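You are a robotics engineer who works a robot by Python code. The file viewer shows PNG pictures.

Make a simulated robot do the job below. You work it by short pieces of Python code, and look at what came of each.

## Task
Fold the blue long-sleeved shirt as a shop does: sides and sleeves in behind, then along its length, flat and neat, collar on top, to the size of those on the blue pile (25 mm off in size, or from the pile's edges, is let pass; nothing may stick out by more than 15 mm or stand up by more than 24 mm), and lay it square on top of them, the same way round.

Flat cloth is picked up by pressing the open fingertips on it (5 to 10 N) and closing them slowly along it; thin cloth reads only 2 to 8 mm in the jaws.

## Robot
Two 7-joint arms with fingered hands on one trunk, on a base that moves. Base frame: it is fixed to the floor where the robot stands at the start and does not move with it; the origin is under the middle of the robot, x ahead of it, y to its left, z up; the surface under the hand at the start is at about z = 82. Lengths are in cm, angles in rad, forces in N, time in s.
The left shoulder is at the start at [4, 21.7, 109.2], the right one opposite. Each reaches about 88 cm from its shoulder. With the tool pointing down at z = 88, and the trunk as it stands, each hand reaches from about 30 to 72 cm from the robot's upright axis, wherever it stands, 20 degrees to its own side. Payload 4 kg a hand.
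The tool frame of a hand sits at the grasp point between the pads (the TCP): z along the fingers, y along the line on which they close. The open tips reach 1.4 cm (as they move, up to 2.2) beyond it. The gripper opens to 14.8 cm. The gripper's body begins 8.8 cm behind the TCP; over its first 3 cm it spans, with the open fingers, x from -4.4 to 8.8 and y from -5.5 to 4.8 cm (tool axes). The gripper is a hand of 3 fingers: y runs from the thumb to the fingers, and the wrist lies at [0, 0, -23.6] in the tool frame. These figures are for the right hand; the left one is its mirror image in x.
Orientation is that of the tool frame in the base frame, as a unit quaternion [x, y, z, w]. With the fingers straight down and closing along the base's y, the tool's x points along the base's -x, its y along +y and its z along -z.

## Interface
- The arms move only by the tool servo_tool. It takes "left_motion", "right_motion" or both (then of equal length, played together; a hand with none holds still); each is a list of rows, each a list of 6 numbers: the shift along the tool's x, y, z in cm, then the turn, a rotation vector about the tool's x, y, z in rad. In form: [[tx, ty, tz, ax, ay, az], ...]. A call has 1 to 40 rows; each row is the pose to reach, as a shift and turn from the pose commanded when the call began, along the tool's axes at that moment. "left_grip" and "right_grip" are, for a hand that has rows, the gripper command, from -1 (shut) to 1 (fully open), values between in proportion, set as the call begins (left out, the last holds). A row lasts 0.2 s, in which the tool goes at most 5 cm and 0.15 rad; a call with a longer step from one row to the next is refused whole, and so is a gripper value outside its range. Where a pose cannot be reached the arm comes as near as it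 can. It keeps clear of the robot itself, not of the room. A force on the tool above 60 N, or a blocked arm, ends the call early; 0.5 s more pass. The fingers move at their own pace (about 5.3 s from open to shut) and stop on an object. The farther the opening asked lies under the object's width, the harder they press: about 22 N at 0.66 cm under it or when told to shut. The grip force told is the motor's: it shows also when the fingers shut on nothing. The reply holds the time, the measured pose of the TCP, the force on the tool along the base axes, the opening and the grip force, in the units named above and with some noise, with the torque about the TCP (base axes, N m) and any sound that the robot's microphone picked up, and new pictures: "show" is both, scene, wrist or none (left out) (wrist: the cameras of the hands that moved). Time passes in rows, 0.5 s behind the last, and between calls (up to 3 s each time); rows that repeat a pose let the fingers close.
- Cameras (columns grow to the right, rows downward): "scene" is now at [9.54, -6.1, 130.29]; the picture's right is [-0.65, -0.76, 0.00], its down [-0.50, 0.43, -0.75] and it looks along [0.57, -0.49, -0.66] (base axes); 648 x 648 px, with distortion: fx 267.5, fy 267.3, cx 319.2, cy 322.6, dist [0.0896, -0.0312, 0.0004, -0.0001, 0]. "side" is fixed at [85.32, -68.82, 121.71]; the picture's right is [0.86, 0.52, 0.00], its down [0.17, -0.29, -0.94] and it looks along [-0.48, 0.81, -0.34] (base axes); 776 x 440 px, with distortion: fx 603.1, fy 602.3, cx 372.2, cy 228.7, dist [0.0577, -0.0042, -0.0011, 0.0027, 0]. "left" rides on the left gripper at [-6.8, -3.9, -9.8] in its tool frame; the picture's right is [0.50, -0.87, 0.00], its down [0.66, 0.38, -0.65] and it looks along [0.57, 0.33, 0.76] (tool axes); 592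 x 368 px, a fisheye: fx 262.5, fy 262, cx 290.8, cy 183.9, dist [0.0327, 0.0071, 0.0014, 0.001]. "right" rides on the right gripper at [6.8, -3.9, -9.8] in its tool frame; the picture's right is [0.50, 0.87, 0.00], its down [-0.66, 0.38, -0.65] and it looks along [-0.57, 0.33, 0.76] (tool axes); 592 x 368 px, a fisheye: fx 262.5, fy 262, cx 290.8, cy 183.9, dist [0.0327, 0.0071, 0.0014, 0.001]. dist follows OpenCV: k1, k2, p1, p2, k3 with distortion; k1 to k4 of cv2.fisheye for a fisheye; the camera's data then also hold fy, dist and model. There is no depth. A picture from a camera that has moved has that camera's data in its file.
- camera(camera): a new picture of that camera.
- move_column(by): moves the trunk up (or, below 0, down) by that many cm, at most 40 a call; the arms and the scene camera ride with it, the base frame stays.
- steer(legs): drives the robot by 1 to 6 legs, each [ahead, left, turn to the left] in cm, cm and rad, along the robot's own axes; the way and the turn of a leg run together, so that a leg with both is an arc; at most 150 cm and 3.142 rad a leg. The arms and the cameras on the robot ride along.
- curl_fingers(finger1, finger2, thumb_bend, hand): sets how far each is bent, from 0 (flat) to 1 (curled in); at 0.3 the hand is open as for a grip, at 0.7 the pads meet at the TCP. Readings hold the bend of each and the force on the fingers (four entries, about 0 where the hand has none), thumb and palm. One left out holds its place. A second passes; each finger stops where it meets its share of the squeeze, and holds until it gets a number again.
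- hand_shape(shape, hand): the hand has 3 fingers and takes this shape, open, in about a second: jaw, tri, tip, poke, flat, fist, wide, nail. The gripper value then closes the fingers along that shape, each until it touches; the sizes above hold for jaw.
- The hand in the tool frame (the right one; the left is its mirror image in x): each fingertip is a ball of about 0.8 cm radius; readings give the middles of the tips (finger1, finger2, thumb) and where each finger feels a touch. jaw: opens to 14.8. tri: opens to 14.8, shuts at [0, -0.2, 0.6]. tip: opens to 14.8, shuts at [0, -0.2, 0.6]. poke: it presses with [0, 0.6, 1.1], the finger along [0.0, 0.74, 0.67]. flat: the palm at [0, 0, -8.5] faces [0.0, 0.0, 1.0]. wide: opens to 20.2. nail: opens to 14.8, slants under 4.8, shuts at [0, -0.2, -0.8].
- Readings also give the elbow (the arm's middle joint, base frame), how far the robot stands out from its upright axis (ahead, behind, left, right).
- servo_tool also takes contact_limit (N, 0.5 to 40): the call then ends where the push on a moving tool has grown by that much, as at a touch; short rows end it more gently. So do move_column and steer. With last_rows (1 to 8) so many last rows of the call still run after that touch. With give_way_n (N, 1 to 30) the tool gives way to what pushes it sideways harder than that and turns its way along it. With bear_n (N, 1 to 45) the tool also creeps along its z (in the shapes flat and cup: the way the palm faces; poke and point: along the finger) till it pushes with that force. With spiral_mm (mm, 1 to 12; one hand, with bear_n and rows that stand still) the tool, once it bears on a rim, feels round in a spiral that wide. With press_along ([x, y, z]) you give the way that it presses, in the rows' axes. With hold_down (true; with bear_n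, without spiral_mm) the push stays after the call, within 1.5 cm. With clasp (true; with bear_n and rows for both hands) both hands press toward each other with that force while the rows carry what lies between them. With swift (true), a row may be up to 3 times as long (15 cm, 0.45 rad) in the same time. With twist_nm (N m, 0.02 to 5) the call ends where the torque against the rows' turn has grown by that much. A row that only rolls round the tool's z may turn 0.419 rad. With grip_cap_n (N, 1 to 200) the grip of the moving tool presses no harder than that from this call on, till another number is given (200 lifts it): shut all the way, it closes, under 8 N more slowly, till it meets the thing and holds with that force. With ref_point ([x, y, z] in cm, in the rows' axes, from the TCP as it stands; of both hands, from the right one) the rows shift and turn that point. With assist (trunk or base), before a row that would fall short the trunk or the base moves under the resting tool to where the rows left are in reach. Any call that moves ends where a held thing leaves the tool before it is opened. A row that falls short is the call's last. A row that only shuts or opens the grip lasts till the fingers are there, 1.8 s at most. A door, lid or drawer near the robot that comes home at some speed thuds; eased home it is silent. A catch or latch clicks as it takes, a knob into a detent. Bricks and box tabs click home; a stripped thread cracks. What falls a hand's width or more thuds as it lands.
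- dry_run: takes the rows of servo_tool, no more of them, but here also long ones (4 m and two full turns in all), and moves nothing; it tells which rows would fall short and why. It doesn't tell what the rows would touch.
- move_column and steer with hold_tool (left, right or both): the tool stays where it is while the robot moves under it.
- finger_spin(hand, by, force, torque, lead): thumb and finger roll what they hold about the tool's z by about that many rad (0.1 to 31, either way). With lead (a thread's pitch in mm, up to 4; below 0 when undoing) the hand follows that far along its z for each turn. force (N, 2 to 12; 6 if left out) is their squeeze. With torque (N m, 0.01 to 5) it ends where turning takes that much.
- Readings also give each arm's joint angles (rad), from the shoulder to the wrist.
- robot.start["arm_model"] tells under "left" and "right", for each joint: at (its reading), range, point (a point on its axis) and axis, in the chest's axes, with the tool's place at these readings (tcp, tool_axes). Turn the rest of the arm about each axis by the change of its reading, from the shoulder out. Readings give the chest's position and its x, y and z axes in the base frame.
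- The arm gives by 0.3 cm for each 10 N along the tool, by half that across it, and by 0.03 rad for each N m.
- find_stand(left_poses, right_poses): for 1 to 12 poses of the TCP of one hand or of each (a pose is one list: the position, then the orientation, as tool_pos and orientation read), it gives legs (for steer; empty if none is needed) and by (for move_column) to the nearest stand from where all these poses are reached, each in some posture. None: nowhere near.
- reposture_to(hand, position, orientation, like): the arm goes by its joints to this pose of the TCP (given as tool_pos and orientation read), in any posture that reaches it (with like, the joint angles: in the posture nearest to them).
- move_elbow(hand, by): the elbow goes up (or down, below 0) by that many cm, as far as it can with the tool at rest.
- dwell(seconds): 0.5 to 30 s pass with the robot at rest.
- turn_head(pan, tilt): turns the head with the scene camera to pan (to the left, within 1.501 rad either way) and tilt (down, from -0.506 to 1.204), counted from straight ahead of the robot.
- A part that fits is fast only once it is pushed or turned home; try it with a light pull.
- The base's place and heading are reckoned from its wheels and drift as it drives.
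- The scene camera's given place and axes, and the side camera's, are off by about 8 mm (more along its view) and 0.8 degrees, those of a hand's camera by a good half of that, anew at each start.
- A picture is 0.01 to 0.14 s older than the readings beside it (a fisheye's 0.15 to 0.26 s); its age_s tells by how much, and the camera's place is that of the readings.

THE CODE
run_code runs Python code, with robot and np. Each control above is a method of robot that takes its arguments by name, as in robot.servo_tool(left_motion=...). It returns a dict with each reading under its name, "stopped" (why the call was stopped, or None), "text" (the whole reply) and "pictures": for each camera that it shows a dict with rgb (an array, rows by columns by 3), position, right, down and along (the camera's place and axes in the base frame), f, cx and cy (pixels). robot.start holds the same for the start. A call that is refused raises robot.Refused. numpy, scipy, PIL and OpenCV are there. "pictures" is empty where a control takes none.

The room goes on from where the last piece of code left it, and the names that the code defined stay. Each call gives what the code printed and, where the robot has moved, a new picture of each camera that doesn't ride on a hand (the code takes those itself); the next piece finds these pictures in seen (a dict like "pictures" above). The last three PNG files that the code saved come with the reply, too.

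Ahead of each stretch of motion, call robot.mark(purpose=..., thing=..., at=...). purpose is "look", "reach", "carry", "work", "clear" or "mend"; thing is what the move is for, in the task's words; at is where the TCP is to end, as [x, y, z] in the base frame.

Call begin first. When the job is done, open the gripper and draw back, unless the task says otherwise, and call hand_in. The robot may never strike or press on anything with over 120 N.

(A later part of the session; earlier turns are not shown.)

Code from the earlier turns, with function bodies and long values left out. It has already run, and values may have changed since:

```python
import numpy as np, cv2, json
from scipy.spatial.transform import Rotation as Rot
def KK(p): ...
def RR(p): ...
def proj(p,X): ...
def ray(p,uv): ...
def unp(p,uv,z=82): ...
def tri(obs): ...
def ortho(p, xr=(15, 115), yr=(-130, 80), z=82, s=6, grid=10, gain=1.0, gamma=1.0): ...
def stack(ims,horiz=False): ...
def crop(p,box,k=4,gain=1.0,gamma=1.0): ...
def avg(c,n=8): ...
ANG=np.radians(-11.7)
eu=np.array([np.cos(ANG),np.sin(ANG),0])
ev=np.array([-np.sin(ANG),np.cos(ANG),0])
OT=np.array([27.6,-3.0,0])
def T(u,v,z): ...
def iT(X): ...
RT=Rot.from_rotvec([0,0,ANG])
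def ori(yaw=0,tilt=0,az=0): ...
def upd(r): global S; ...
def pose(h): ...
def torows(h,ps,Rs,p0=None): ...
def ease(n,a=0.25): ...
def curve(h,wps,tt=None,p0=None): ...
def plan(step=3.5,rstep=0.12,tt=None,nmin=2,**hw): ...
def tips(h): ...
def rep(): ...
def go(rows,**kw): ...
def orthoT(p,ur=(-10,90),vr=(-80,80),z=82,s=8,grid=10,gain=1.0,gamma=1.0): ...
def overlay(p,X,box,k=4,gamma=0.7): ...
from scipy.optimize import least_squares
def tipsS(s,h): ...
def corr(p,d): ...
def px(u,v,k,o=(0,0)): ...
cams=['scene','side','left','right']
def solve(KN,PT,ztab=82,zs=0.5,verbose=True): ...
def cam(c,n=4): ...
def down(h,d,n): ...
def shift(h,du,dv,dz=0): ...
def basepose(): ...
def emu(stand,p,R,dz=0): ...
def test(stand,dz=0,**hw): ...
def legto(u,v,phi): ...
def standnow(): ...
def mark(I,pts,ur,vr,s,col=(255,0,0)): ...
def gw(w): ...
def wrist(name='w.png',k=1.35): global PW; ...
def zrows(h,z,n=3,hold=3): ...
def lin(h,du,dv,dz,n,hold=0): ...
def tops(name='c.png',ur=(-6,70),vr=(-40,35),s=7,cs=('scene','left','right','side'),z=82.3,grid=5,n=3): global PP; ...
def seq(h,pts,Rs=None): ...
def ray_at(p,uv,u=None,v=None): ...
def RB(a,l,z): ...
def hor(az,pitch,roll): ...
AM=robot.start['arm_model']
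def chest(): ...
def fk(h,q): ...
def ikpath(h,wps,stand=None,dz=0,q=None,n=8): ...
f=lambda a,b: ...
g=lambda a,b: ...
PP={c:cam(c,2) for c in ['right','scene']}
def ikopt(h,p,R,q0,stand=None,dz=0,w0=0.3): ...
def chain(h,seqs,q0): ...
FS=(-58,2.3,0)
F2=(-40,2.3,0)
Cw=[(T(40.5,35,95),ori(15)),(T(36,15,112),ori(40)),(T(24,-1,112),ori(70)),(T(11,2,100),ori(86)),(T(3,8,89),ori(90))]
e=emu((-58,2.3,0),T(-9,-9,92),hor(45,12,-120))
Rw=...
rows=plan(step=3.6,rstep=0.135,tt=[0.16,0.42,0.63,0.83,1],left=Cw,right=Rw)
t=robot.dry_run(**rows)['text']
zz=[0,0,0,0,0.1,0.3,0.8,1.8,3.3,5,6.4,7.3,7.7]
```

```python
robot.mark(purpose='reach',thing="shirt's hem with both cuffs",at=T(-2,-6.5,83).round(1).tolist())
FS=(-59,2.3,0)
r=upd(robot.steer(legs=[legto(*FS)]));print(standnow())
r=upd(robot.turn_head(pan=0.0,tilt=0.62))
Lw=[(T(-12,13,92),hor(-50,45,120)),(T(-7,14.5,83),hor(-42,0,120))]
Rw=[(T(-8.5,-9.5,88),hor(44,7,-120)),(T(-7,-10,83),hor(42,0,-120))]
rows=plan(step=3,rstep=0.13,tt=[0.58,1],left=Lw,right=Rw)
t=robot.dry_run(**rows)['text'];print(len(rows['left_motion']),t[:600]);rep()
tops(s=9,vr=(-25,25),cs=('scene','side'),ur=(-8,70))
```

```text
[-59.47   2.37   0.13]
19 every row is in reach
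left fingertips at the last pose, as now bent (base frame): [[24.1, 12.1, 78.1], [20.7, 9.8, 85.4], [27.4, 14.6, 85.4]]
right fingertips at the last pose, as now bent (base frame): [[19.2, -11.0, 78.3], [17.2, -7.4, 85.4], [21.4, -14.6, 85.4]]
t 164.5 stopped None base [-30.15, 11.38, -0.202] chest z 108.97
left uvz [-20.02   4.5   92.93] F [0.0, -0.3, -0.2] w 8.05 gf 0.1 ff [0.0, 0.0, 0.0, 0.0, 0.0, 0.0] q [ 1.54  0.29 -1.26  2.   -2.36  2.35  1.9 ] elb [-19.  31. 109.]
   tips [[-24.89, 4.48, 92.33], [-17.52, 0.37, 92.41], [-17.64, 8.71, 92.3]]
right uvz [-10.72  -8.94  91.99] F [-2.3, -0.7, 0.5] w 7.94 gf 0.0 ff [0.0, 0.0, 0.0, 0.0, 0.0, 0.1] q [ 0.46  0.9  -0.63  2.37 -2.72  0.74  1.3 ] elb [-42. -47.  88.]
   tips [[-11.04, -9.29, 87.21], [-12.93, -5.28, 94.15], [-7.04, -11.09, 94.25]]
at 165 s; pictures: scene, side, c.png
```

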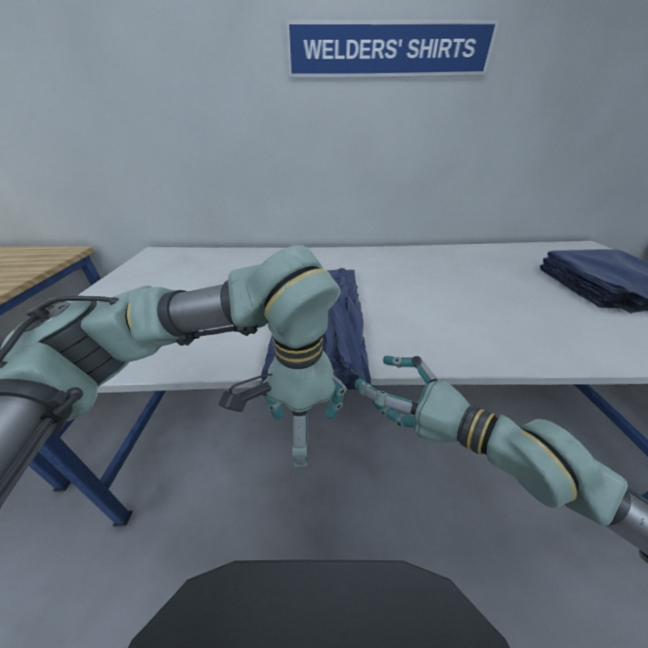

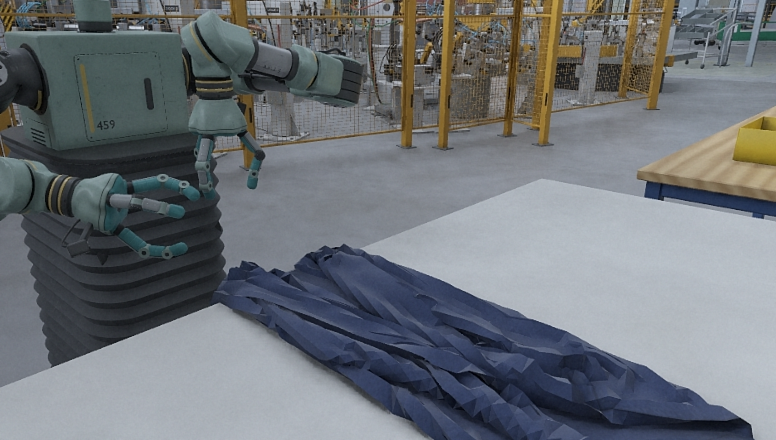

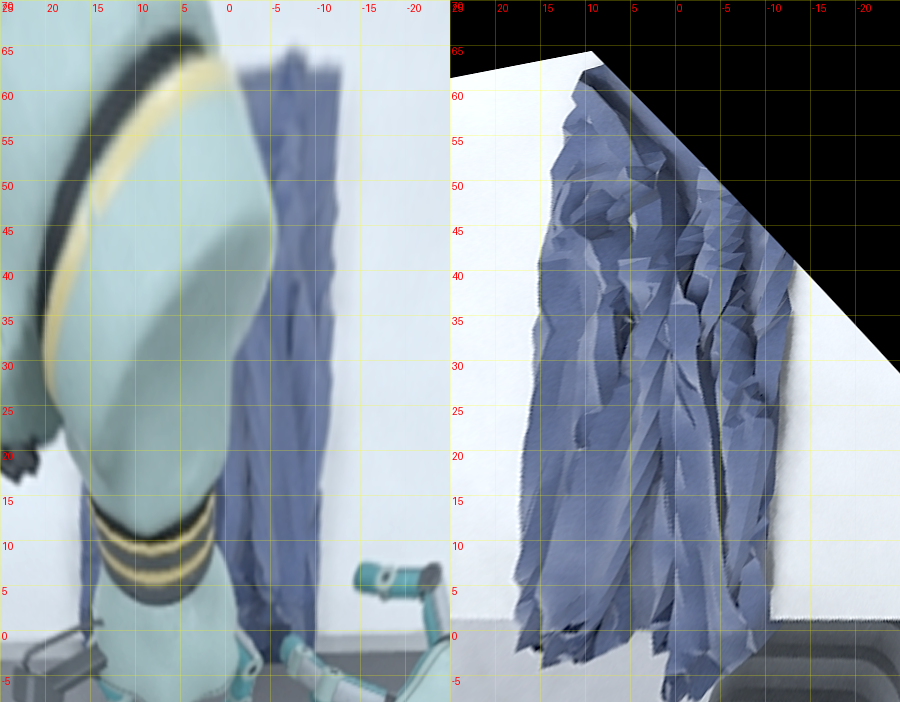

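```python
Lw=[(T(-13,14,92),hor(-50,45,120)),(T(-9,17,83),hor(-42,0,120))]
Rw=[(T(-10,-10,88),hor(44,7,-120)),(T(-9,-11,83),hor(42,0,-120))]
rows=plan(step=3,rstep=0.13,tt=[0.58,1],left=Lw,right=Rw)
t=robot.dry_run(**rows)['text'];print(len(rows['left_motion']),t[:100])
if 'every row' in t:
    go(rows);rep()
    PP={c:cam(c,6) for c in cams}
    stack([crop(PP['left'],(100,0,400,260),3,gamma=0.55,gain=1.3),crop(PP['right'],(192,0,492,260),3,gamma=0.5,gain=1.4)],True).save('a.png')
    crop(PP['scene'],(240,255,420,435),6,gamma=0.6,gain=1.3).save('b.png')
    orthoT(PP['scene'],ur=(-10,70),vr=(-25,25),s=10,grid=5,gamma=0.7,gain=1.25).save('c.png')
```

```text
19 every row is in reach
left fingertips at the last pose, as now bent (base frame): [[22.6, 15.0, 78.1
t 169.3 stopped None base [-30.15, 11.39, -0.202] chest z 109.0
left uvz [-9.02 17.08 82.95] F [1.2, -1.7, -1.6] w 8.05 gf 0.1 ff [0.0, 0.0, 0.0, 0.0, 0.0, 0.0] q [ 0.17  0.85 -0.61  2.03 -2.58  0.03  1.24] elb [-49.  50.  84.]
   tips [[-8.55, 16.7, 78.08], [-11.42, 13.64, 85.4], [-5.76, 19.76, 85.38]]
right uvz [ -8.99 -10.88  83.01] F [-2.3, -1.0, 1.0] w 7.94 gf 0.1 ff [0.0, 0.0, 0.0, 0.1, 0.1, 0.0] q [ 0.14  0.77 -0.56  2.05 -2.39  0.14  0.95] elb [-49. -44.  82.]
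   tips [[-8.62, -10.56, 78.24], [-11.35, -7.42, 85.34], [-5.76, -13.53, 85.43]]
at 169 s; pictures: scene, side, a.png, b.png, c.png
```

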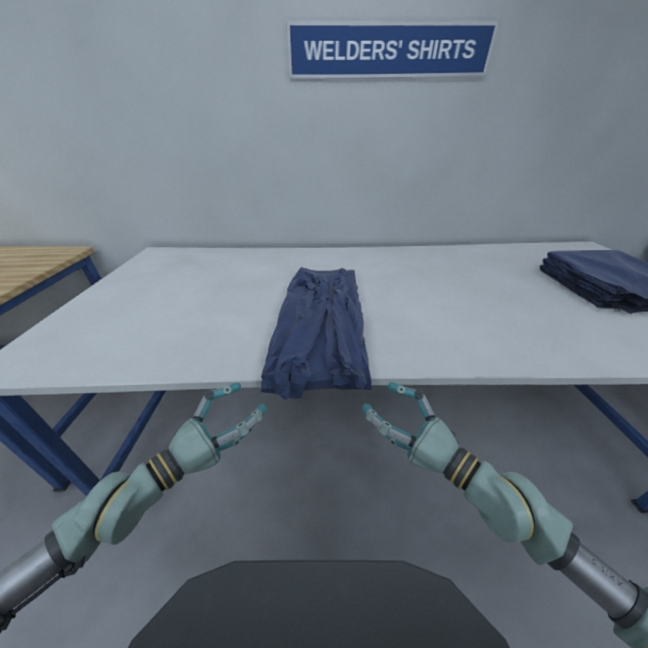

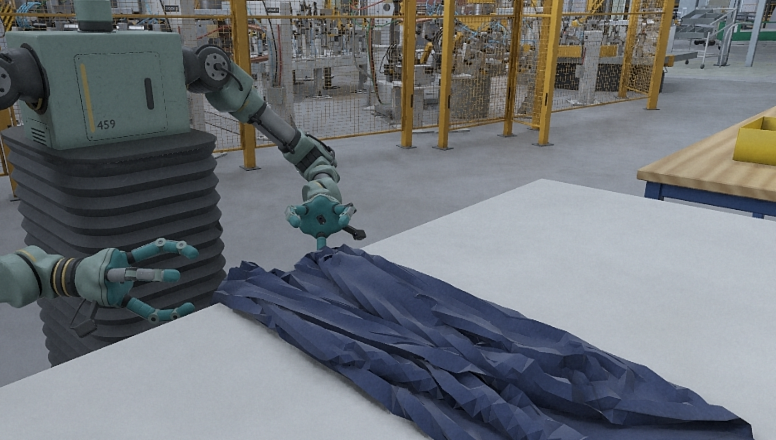

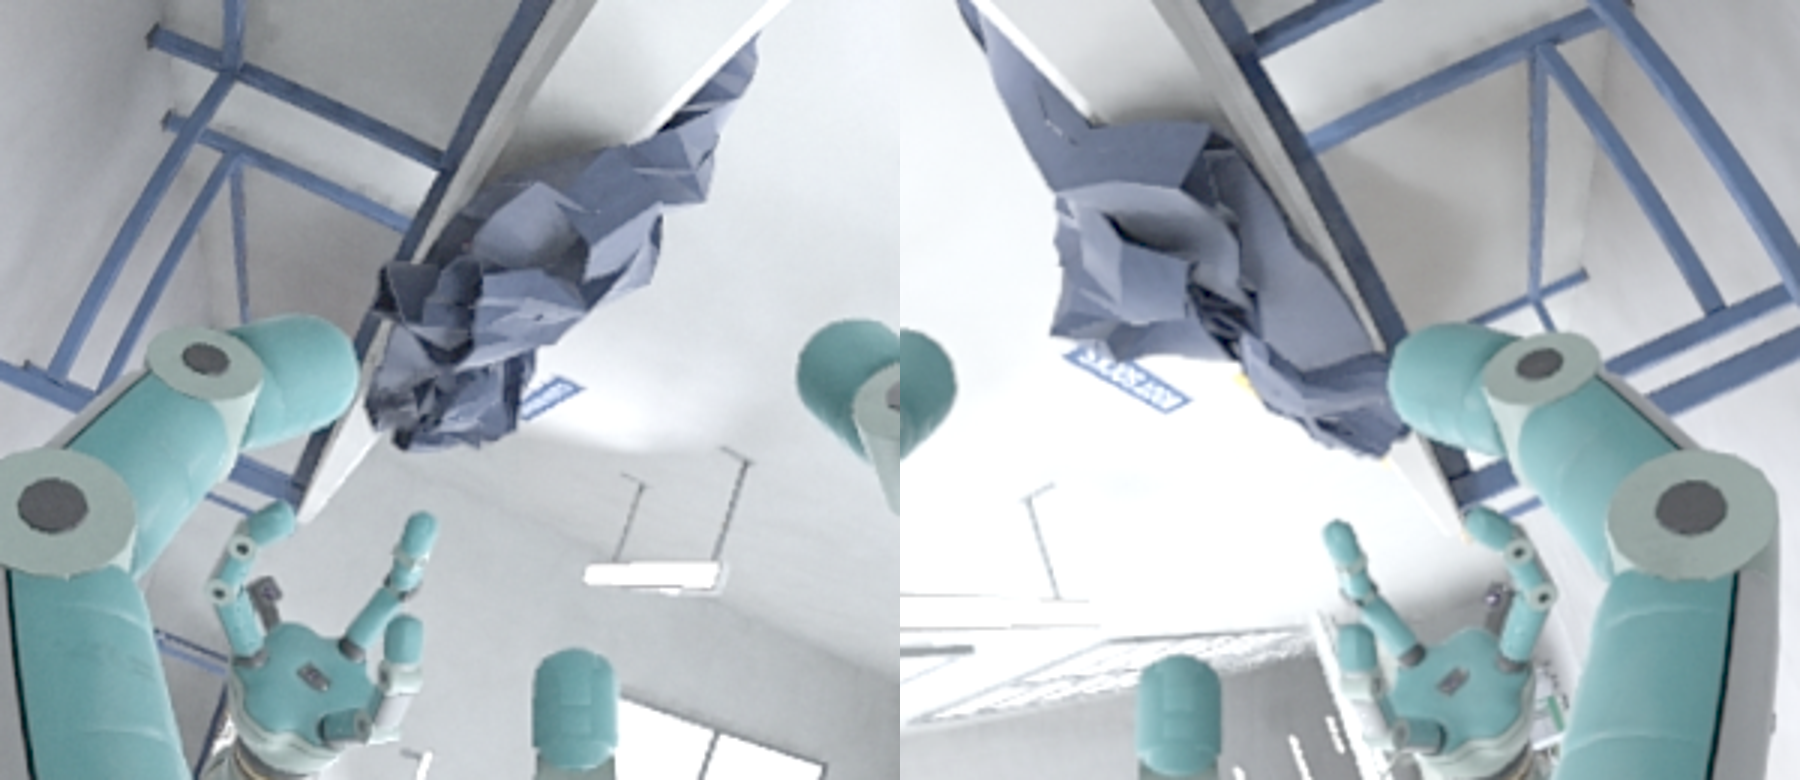

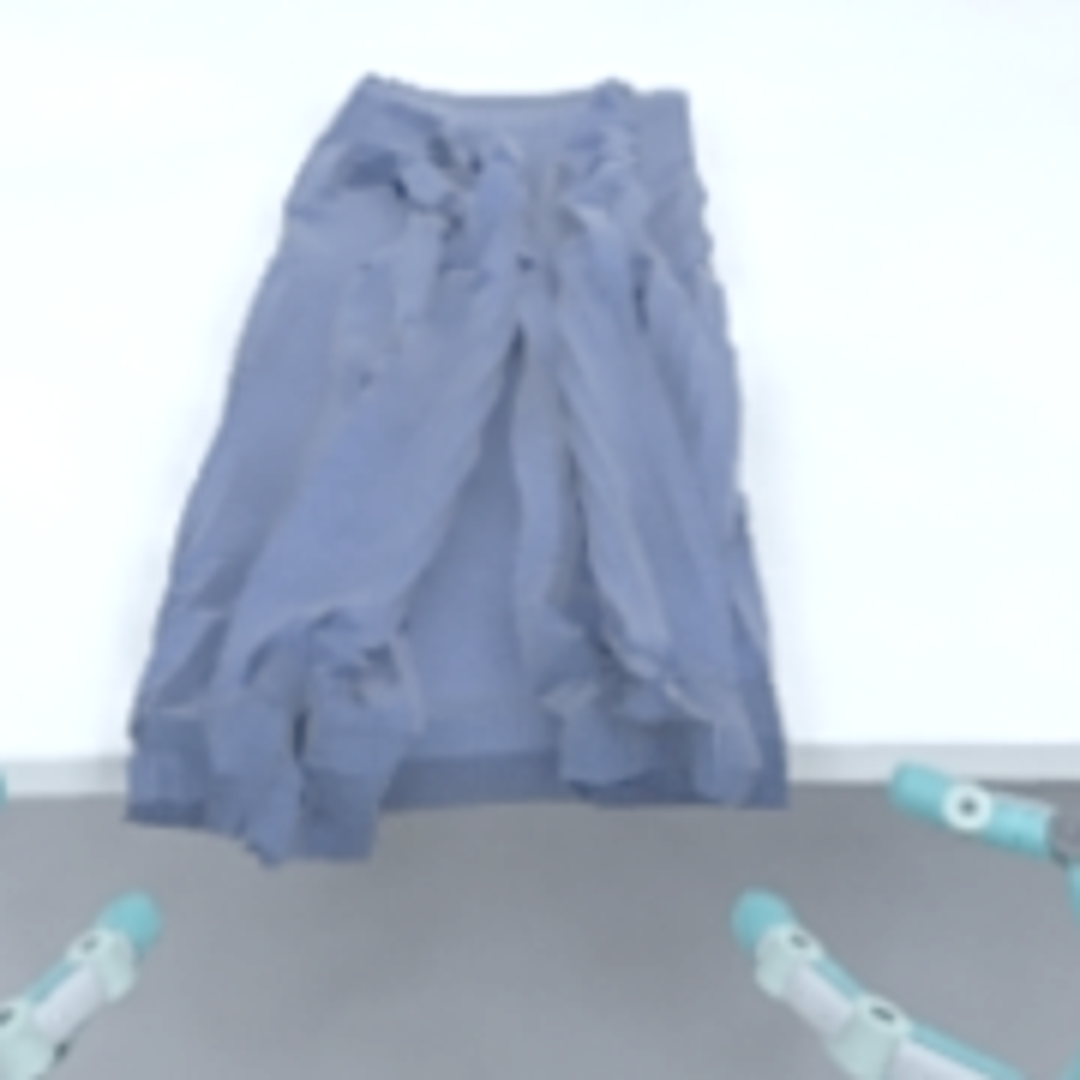

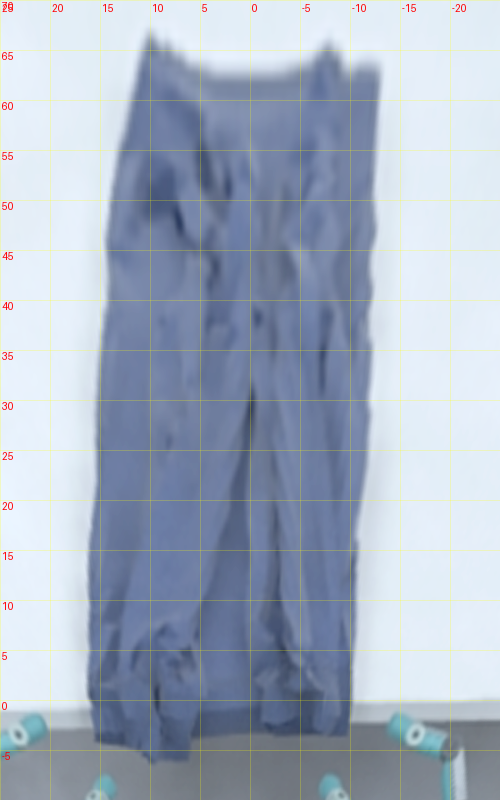

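```python
pc=PP['scene']
def edge_scene(pc,vs,u0,span=4,z=82):
    out=[]
    for v in vs:
        us=np.arange(u0-span,u0+span,0.05);g=0
        for dv in np.linspace(-1.5,1.5,7):
            uv=proj(pc,[T(u,v+dv,z) for u in us]).astype(np.float32)
            g=g+cv2.remap(pc['rgb'].astype(np.float32).mean(2),uv[:,:1],uv[:,1:],cv2.INTER_CUBIC).ravel()
        d=np.gradient(g);i=np.argmax(d);d2=d.copy();d2[max(0,i-16):i+16]=0;j=np.argmax(d2)
        out.append((v,round(us[i],2),round(us[j],2)))
    return out
print(edge_scene(pc,[45,35,29,-25,-35,-50,-80,-100],-1.5))
overlay(pc,np.r_[tips('left'),tips('right')],(200,365,440,435),6).save('a.png')
pl,pr=PP['left'],PP['right'];fl=lambda a,b:px(a,b,3,(100,0));fr=lambda a,b:px(a-900,b,3,(192,0))
print(iT(pl['position']).round(1),iT(pr['position']).round(1))
print('top',iT(unp(pl,[fl(660,135),fl(788,2),fl(372,440),fl(305,520)],82)).round(2).tolist(),iT(unp(pr,[fr(1100,120),fr(985,2),fr(1392,462),fr(1460,537)],82)).round(2).tolist())
fs=lambda a,b:px(a,b,6,(240,255))
for nm,p,a,b in [('cuffL',pl,fl(380,265),fs(370,858)),('cuffL2',pl,fl(378,315),fs(370,858)),('cuffL3',pl,fl(380,265),fs(272,865)),('cornerR',pr,fr(1212,122),fs(790,807))]:
    X,e=tri([(p,a),(pc,b)]);print(nm,iT(X).round(2),e)
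```

```text
[(45, np.float64(-3.4), np.float64(-1.5)), (35, np.float64(-3.35), np.float64(-1.3)), (29, np.float64(-3.15), np.float64(-1.1)), (-25, np.float64(-2.0), np.float64(0.1)), (-35, np.float64(-1.65), np.float64(0.25)), (-50, np.float64(-1.35), np.float64(0.55)), (-80, np.float64(-5.5), np.float64(-5.5)), (-100, np.float64(-5.5), np.float64(-5.5))]
[-11.9  28.7  79. ] [-12.1 -22.4  78.7]
top [[-1.47, 16.98, 82.0], [-1.22, 21.08, 82.0], [2.07, -33.35, 82.0], [21.3, -312.89, 82.0]] [[0.59, -8.9, 82.0], [0.65, -13.36, 82.0], [-0.44, 34.52, 82.0], [5.17, 187.83, 82.0]]
cuffL [-2.21  6.62 77.95] [array([-3.1,  1.5]), array([-0.4, -1.3])]
cuffL2 [-3.32  6.43 78.77] [array([ 0.5, -0.2]), array([0. , 0.2])]
cuffL3 [-3.46 10.27 78.38] [array([ 2. , -0.9]), array([0.2, 0.7])]
cornerR [ -1.88 -10.13  79.86] [array([-3.9, -1.4]), array([-0.5,  0.9])]
at 169 s; pictures: a.png
```

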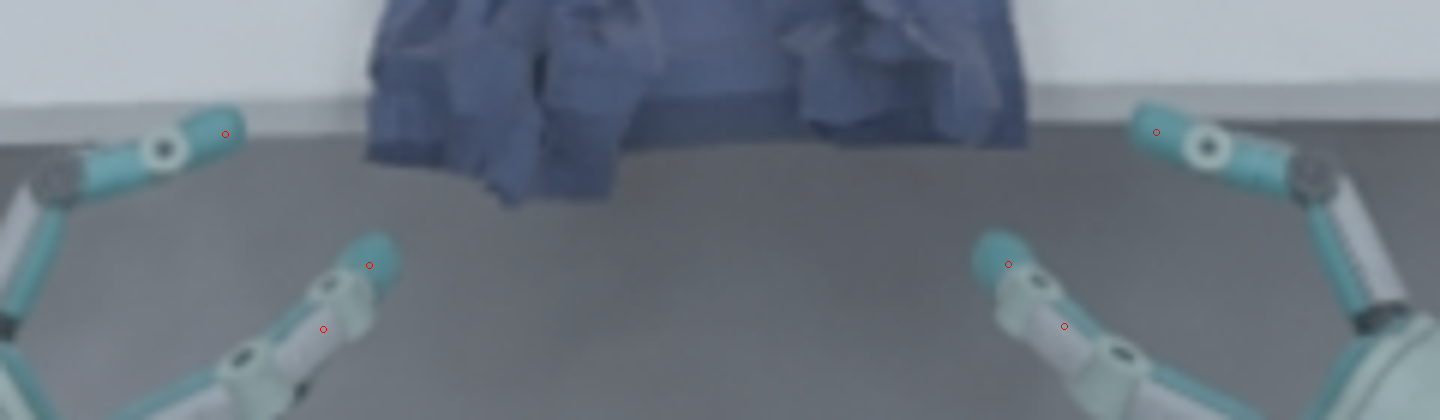

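```python
def reframe(du,dang,dv=0):
    global OT,ANG,eu,ev,RT
    OT=OT+du*eu+dv*ev;ANG=ANG+np.radians(dang)
    eu=np.array([np.cos(ANG),np.sin(ANG),0]); ev=np.array([-np.sin(ANG),np.cos(ANG),0]);RT=Rot.from_rotvec([0,0,ANG])
reframe(-0.8,1.5);print(standnow())
RL,RRt=hor(-42,0,120),hor(42,0,-120)
def tcp_for_ball(R,u,v,z,r): return T(u,v,z+r)-0.6*R.apply([0,0,1])
r0=6.55
def ballpath(h,R,v,pts,r=r0):
    return [(tcp_for_ball(R,u,v+dv,z,r),R) for u,dv,z in pts]
Lw=ballpath('left',RL,12.3,[(-4.5,2,77.0),(0.3,0,77.2),(0.2,0,78.35),(-0.55,0,78.6),(-0.9,0,79.1),(-0.97,0,79.9)])
Rw=ballpath('right',RRt,-7.5,[(-4.5,-1.5,77.8),(0.0,0,78.2),(-0.1,0,78.45),(-0.55,0,78.65),(-0.85,0,79.2),(-0.92,0,80.3)])
rows=plan(step=0.9,tt=[0.3,0.62,0.72,0.8,0.88,1],left=Lw,right=Rw,nmin=24)
t=robot.dry_run(**rows)['text'];print(len(rows['left_motion']),t[:100])
def under(name='a.png'):
    global PP
    PP={c:cam(c,3) for c in ['left','right','scene']}
    stack([crop(PP['left'],(130,20,400,270),3,gamma=0.55,gain=1.25),crop(PP['right'],(192,20,462,270),3,gamma=0.5,gain=1.35)],True).save(name)
if 'every row' in t:
    go(rows,left_grip=gw(11.5),right_grip=gw(11.5));rep();under()
    crop(PP['scene'],(230,335,410,425),7,gamma=0.6,gain=1.3).save('b.png')
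```

```text
[-58.59   3.91  -1.37]
30 every row is in reach
left fingertips at the last pose, as now bent (base frame): [[28.1, 9.4, 81.6]
t 176.9 stopped None base [-30.15, 11.38, -0.202] chest z 109.0
left uvz [-1.37 12.74 86.46] F [0.4, -1.0, -3.2] w 11.15 gf 0.1 ff [0.1, 0.0, 0.1, 0.1, 0.0, 0.0] q [ 0.34  0.64 -0.57  1.96 -2.48  0.31  0.97] elb [-41.  45.  81.]
   tips [[-0.91, 12.42, 79.93], [-4.79, 8.07, 89.76], [2.87, 16.54, 89.72]]
right uvz [-1.36 -8.   86.89] F [-2.3, -1.6, 0.4] w 11.3 gf 0.1 ff [0.0, 0.0, 0.0, 0.0, 0.0, 0.0] q [ 0.42  0.7  -0.67  1.92 -2.39  0.24  0.98] elb [-41. -40.  83.]
   tips [[-0.93, -7.53, 80.43], [-4.78, -3.4, 90.04], [2.87, -11.8, 90.13]]
at 177 s; pictures: scene, side, a.png, b.png
```

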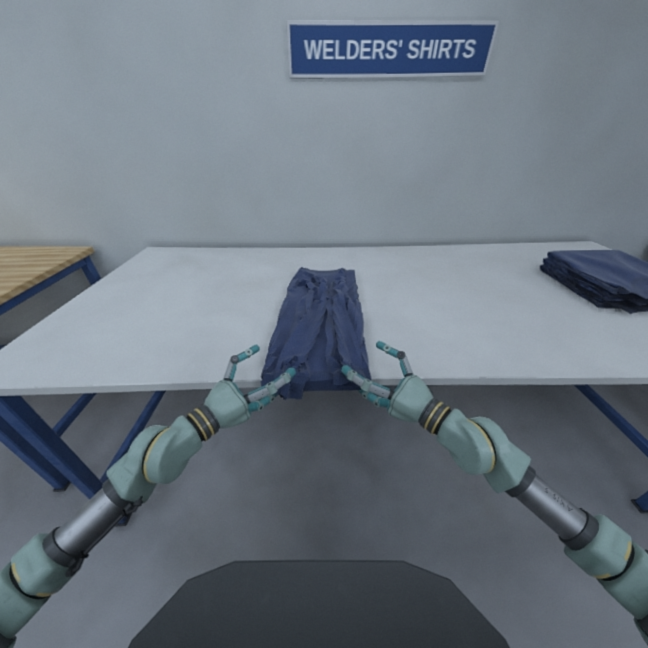

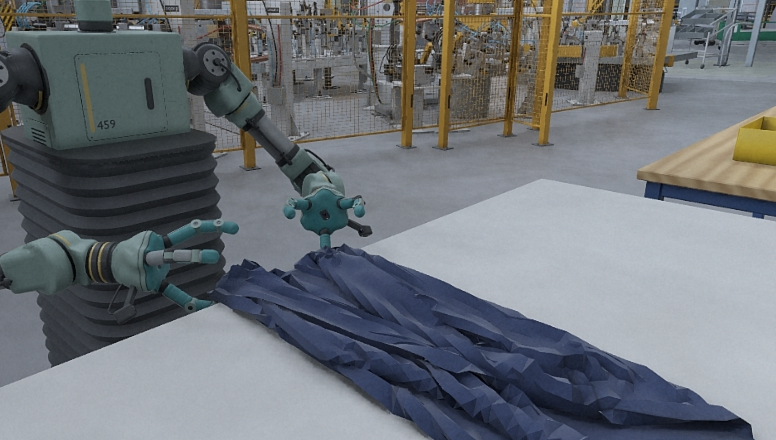

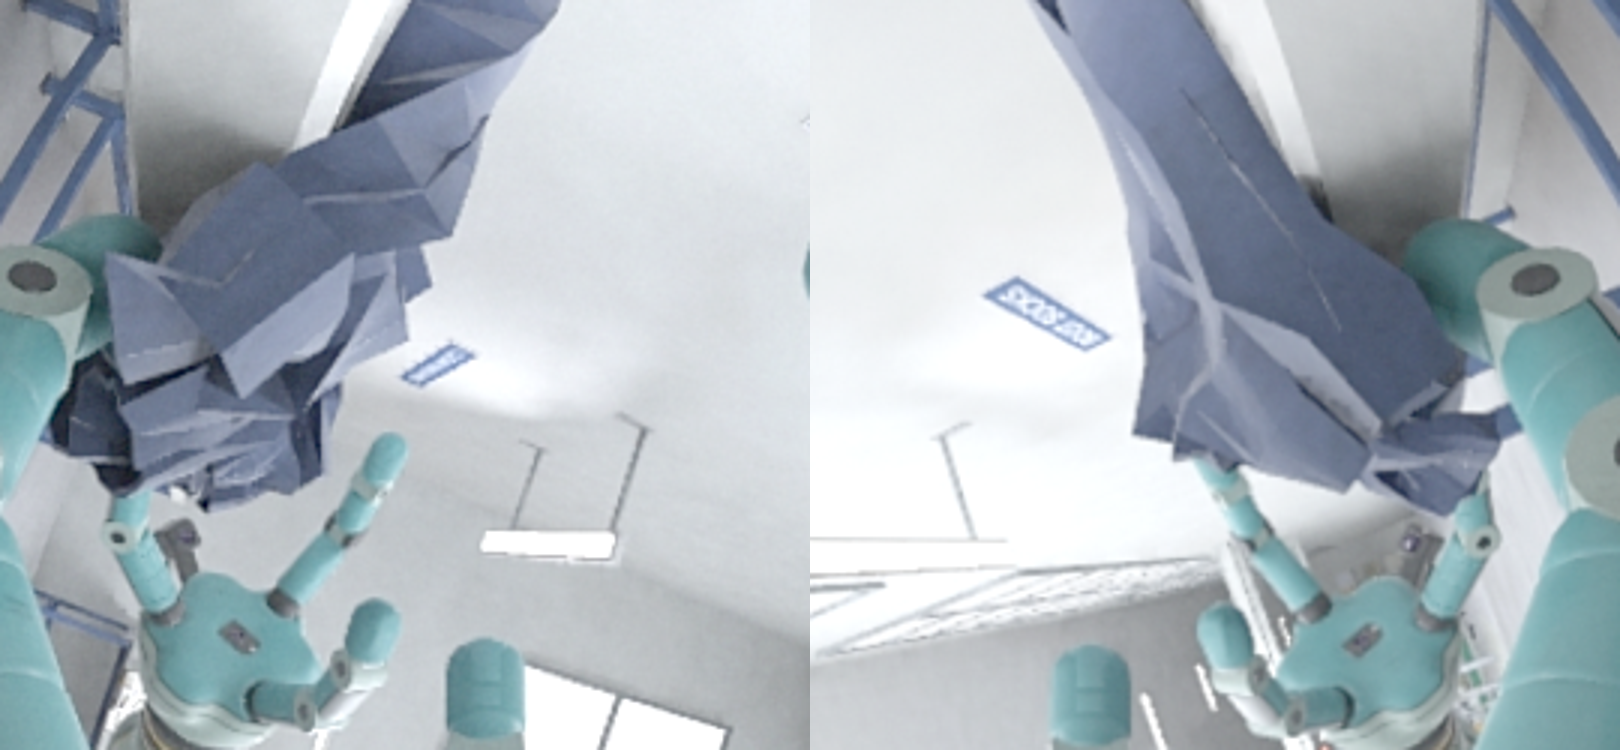

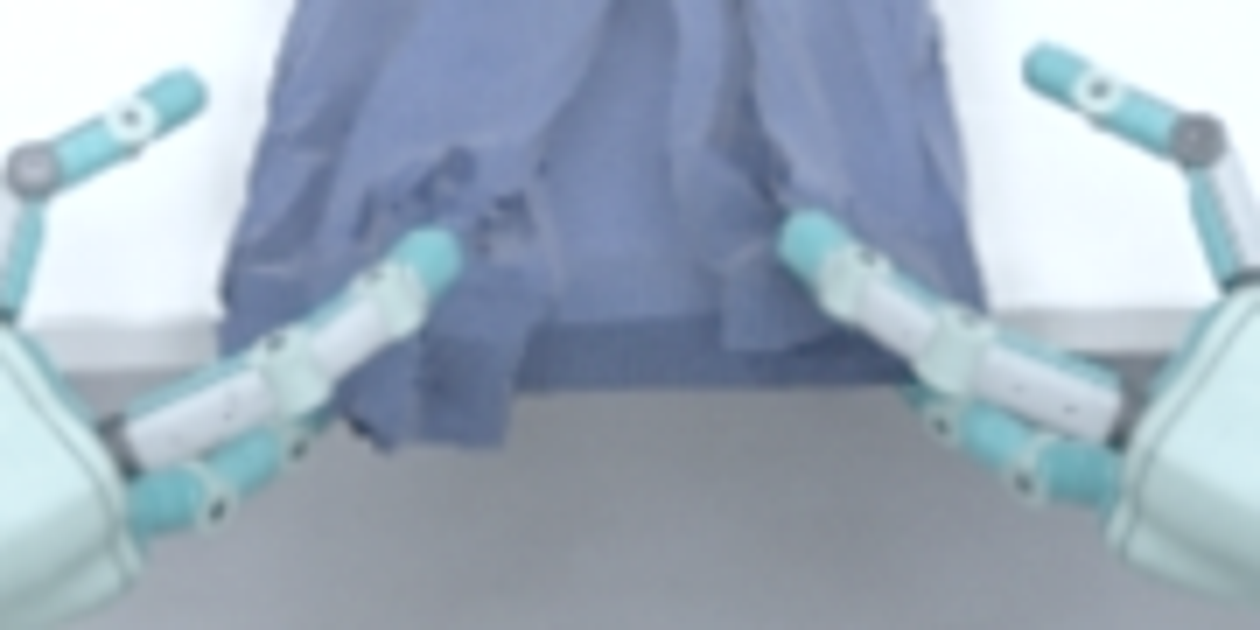

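```python
robot.mark(purpose='work',thing="shirt's hem with both cuffs: grip",at=T(-1.3,-8,84.2).round(1).tolist())
def closepath(h,zend,n=24):
    z0=pose(h)[0][2];t=np.arange(1,n+1)*0.2;s=np.clip((t-0.8)/2.6,0,1)
    return seq(h,[(0.1*a,0,(zend-z0)*a) for a in s])
go({'left_motion':closepath('left',84.2),'right_motion':closepath('right',84.4)},left_grip=-1,right_grip=-1,grip_cap_n=18);rep();under()
crop(PP['scene'],(230,335,410,425),7,gamma=0.6,gain=1.3).save('b.png')
```

```text
t 186.4 stopped None base [-30.15, 11.38, -0.202] chest z 109.0
left uvz [-1.28 12.66 84.17] F [-0.3, -0.1, -1.5] w 0.0 gf 17.7 ff [0.0, 0.0, 0.0, 0.1, 0.0, 0.1] q [ 0.34  0.64 -0.62  1.9  -2.43  0.22  0.95] elb [-41.  45.  81.]
   tips [[-0.72, 12.03, 83.11], [-0.98, 11.95, 84.46], [-0.36, 12.6, 84.54]]
right uvz [-1.3  -8.02 84.45] F [-3.4, -0.9, 1.4] w 0.0 gf 17.9 ff [0.0, 0.0, 0.0, 0.0, 0.1, 0.0] q [ 0.42  0.7  -0.73  1.87 -2.33  0.14  0.96] elb [-42. -40.  83.]
   tips [[-0.53, -7.46, 83.46], [-1.21, -7.09, 84.91], [-0.31, -8.13, 84.77]]
at 186 s; pictures: scene, side, a.png, b.png
```

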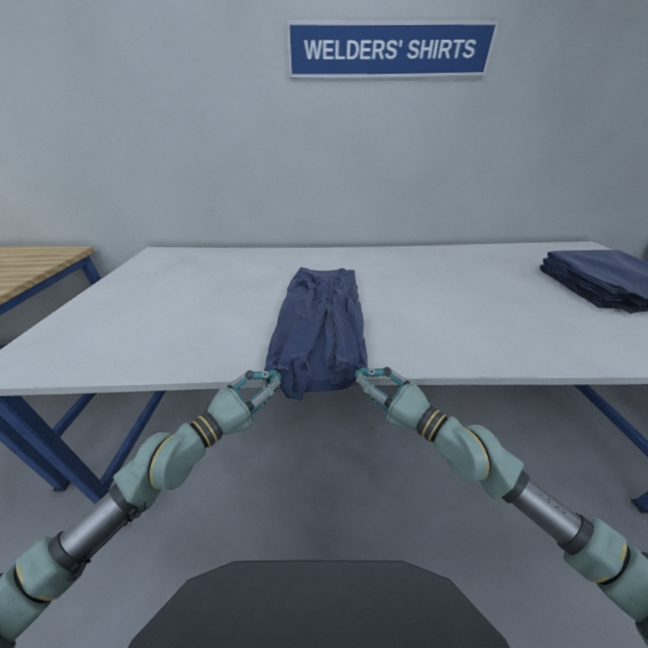

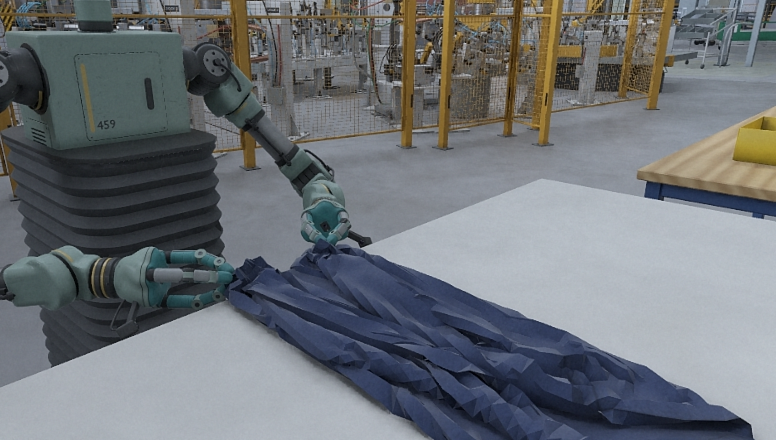

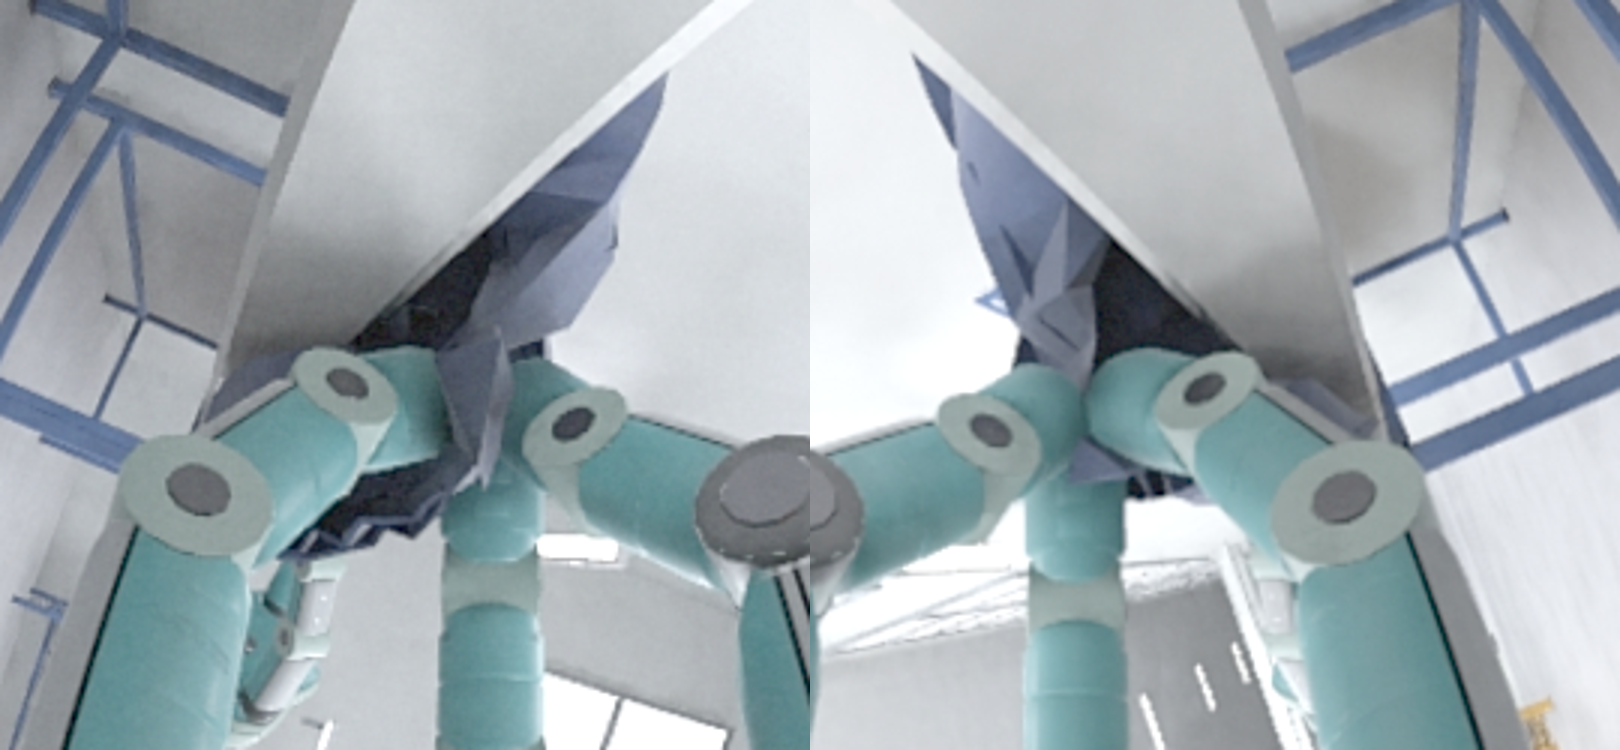

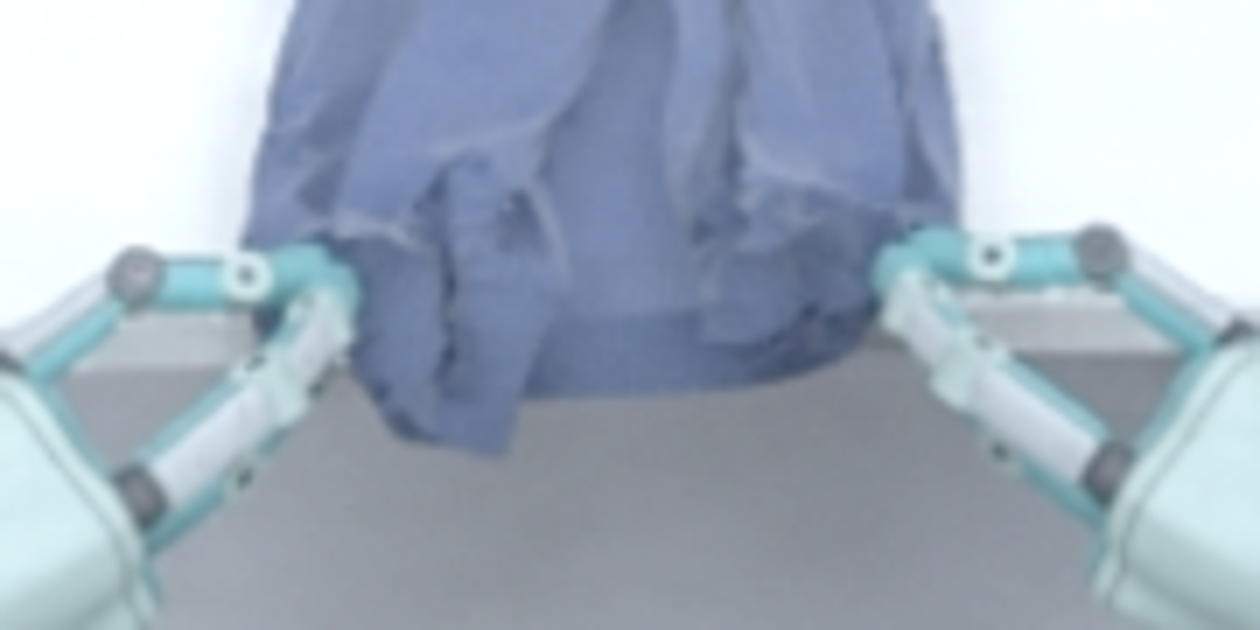

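```python
import inspect
rep()
print(standnow())
```

```text
t 186.4 stopped None base [-30.15, 11.38, -0.202] chest z 109.0
left uvz [-1.28 12.66 84.17] F [-0.3, -0.1, -1.5] w 0.0 gf 17.7 ff [0.0, 0.0, 0.0, 0.1, 0.0, 0.1] q [ 0.34  0.64 -0.62  1.9  -2.43  0.22  0.95] elb [-41.  45.  81.]
   tips [[-0.72, 12.03, 83.11], [-0.98, 11.95, 84.46], [-0.36, 12.6, 84.54]]
right uvz [-1.3  -8.02 84.45] F [-3.4, -0.9, 1.4] w 0.0 gf 17.9 ff [0.0, 0.0, 0.0, 0.0, 0.1, 0.0] q [ 0.42  0.7  -0.73  1.87 -2.33  0.14  0.96] elb [-42. -40.  83.]
   tips [[-0.53, -7.46, 83.46], [-1.21, -7.09, 84.91], [-0.31, -8.13, 84.77]]
[-58.58   3.91  -1.37]
at 186 s; pictures: none, as the robot has not moved
```

```python
from PIL import Image
pc=cam('scene',4); ps=cam('side',4); pl=cam('left',4); pr=cam('right',4)
Image.fromarray(pc['rgb'].astype(np.uint8)).resize((1296,1296),Image.LANCZOS).save('a.png')
Image.fromarray(ps['rgb'].astype(np.uint8)).resize((1552,880),Image.LANCZOS).save('b.png')
Image.fromarray(np.vstack([pl['rgb'],pr['rgb']]).astype(np.uint8)).resize((1184,1472),Image.LANCZOS).save('c.png')
```

```text
at 186 s; pictures: a.png, b.png, c.png
```

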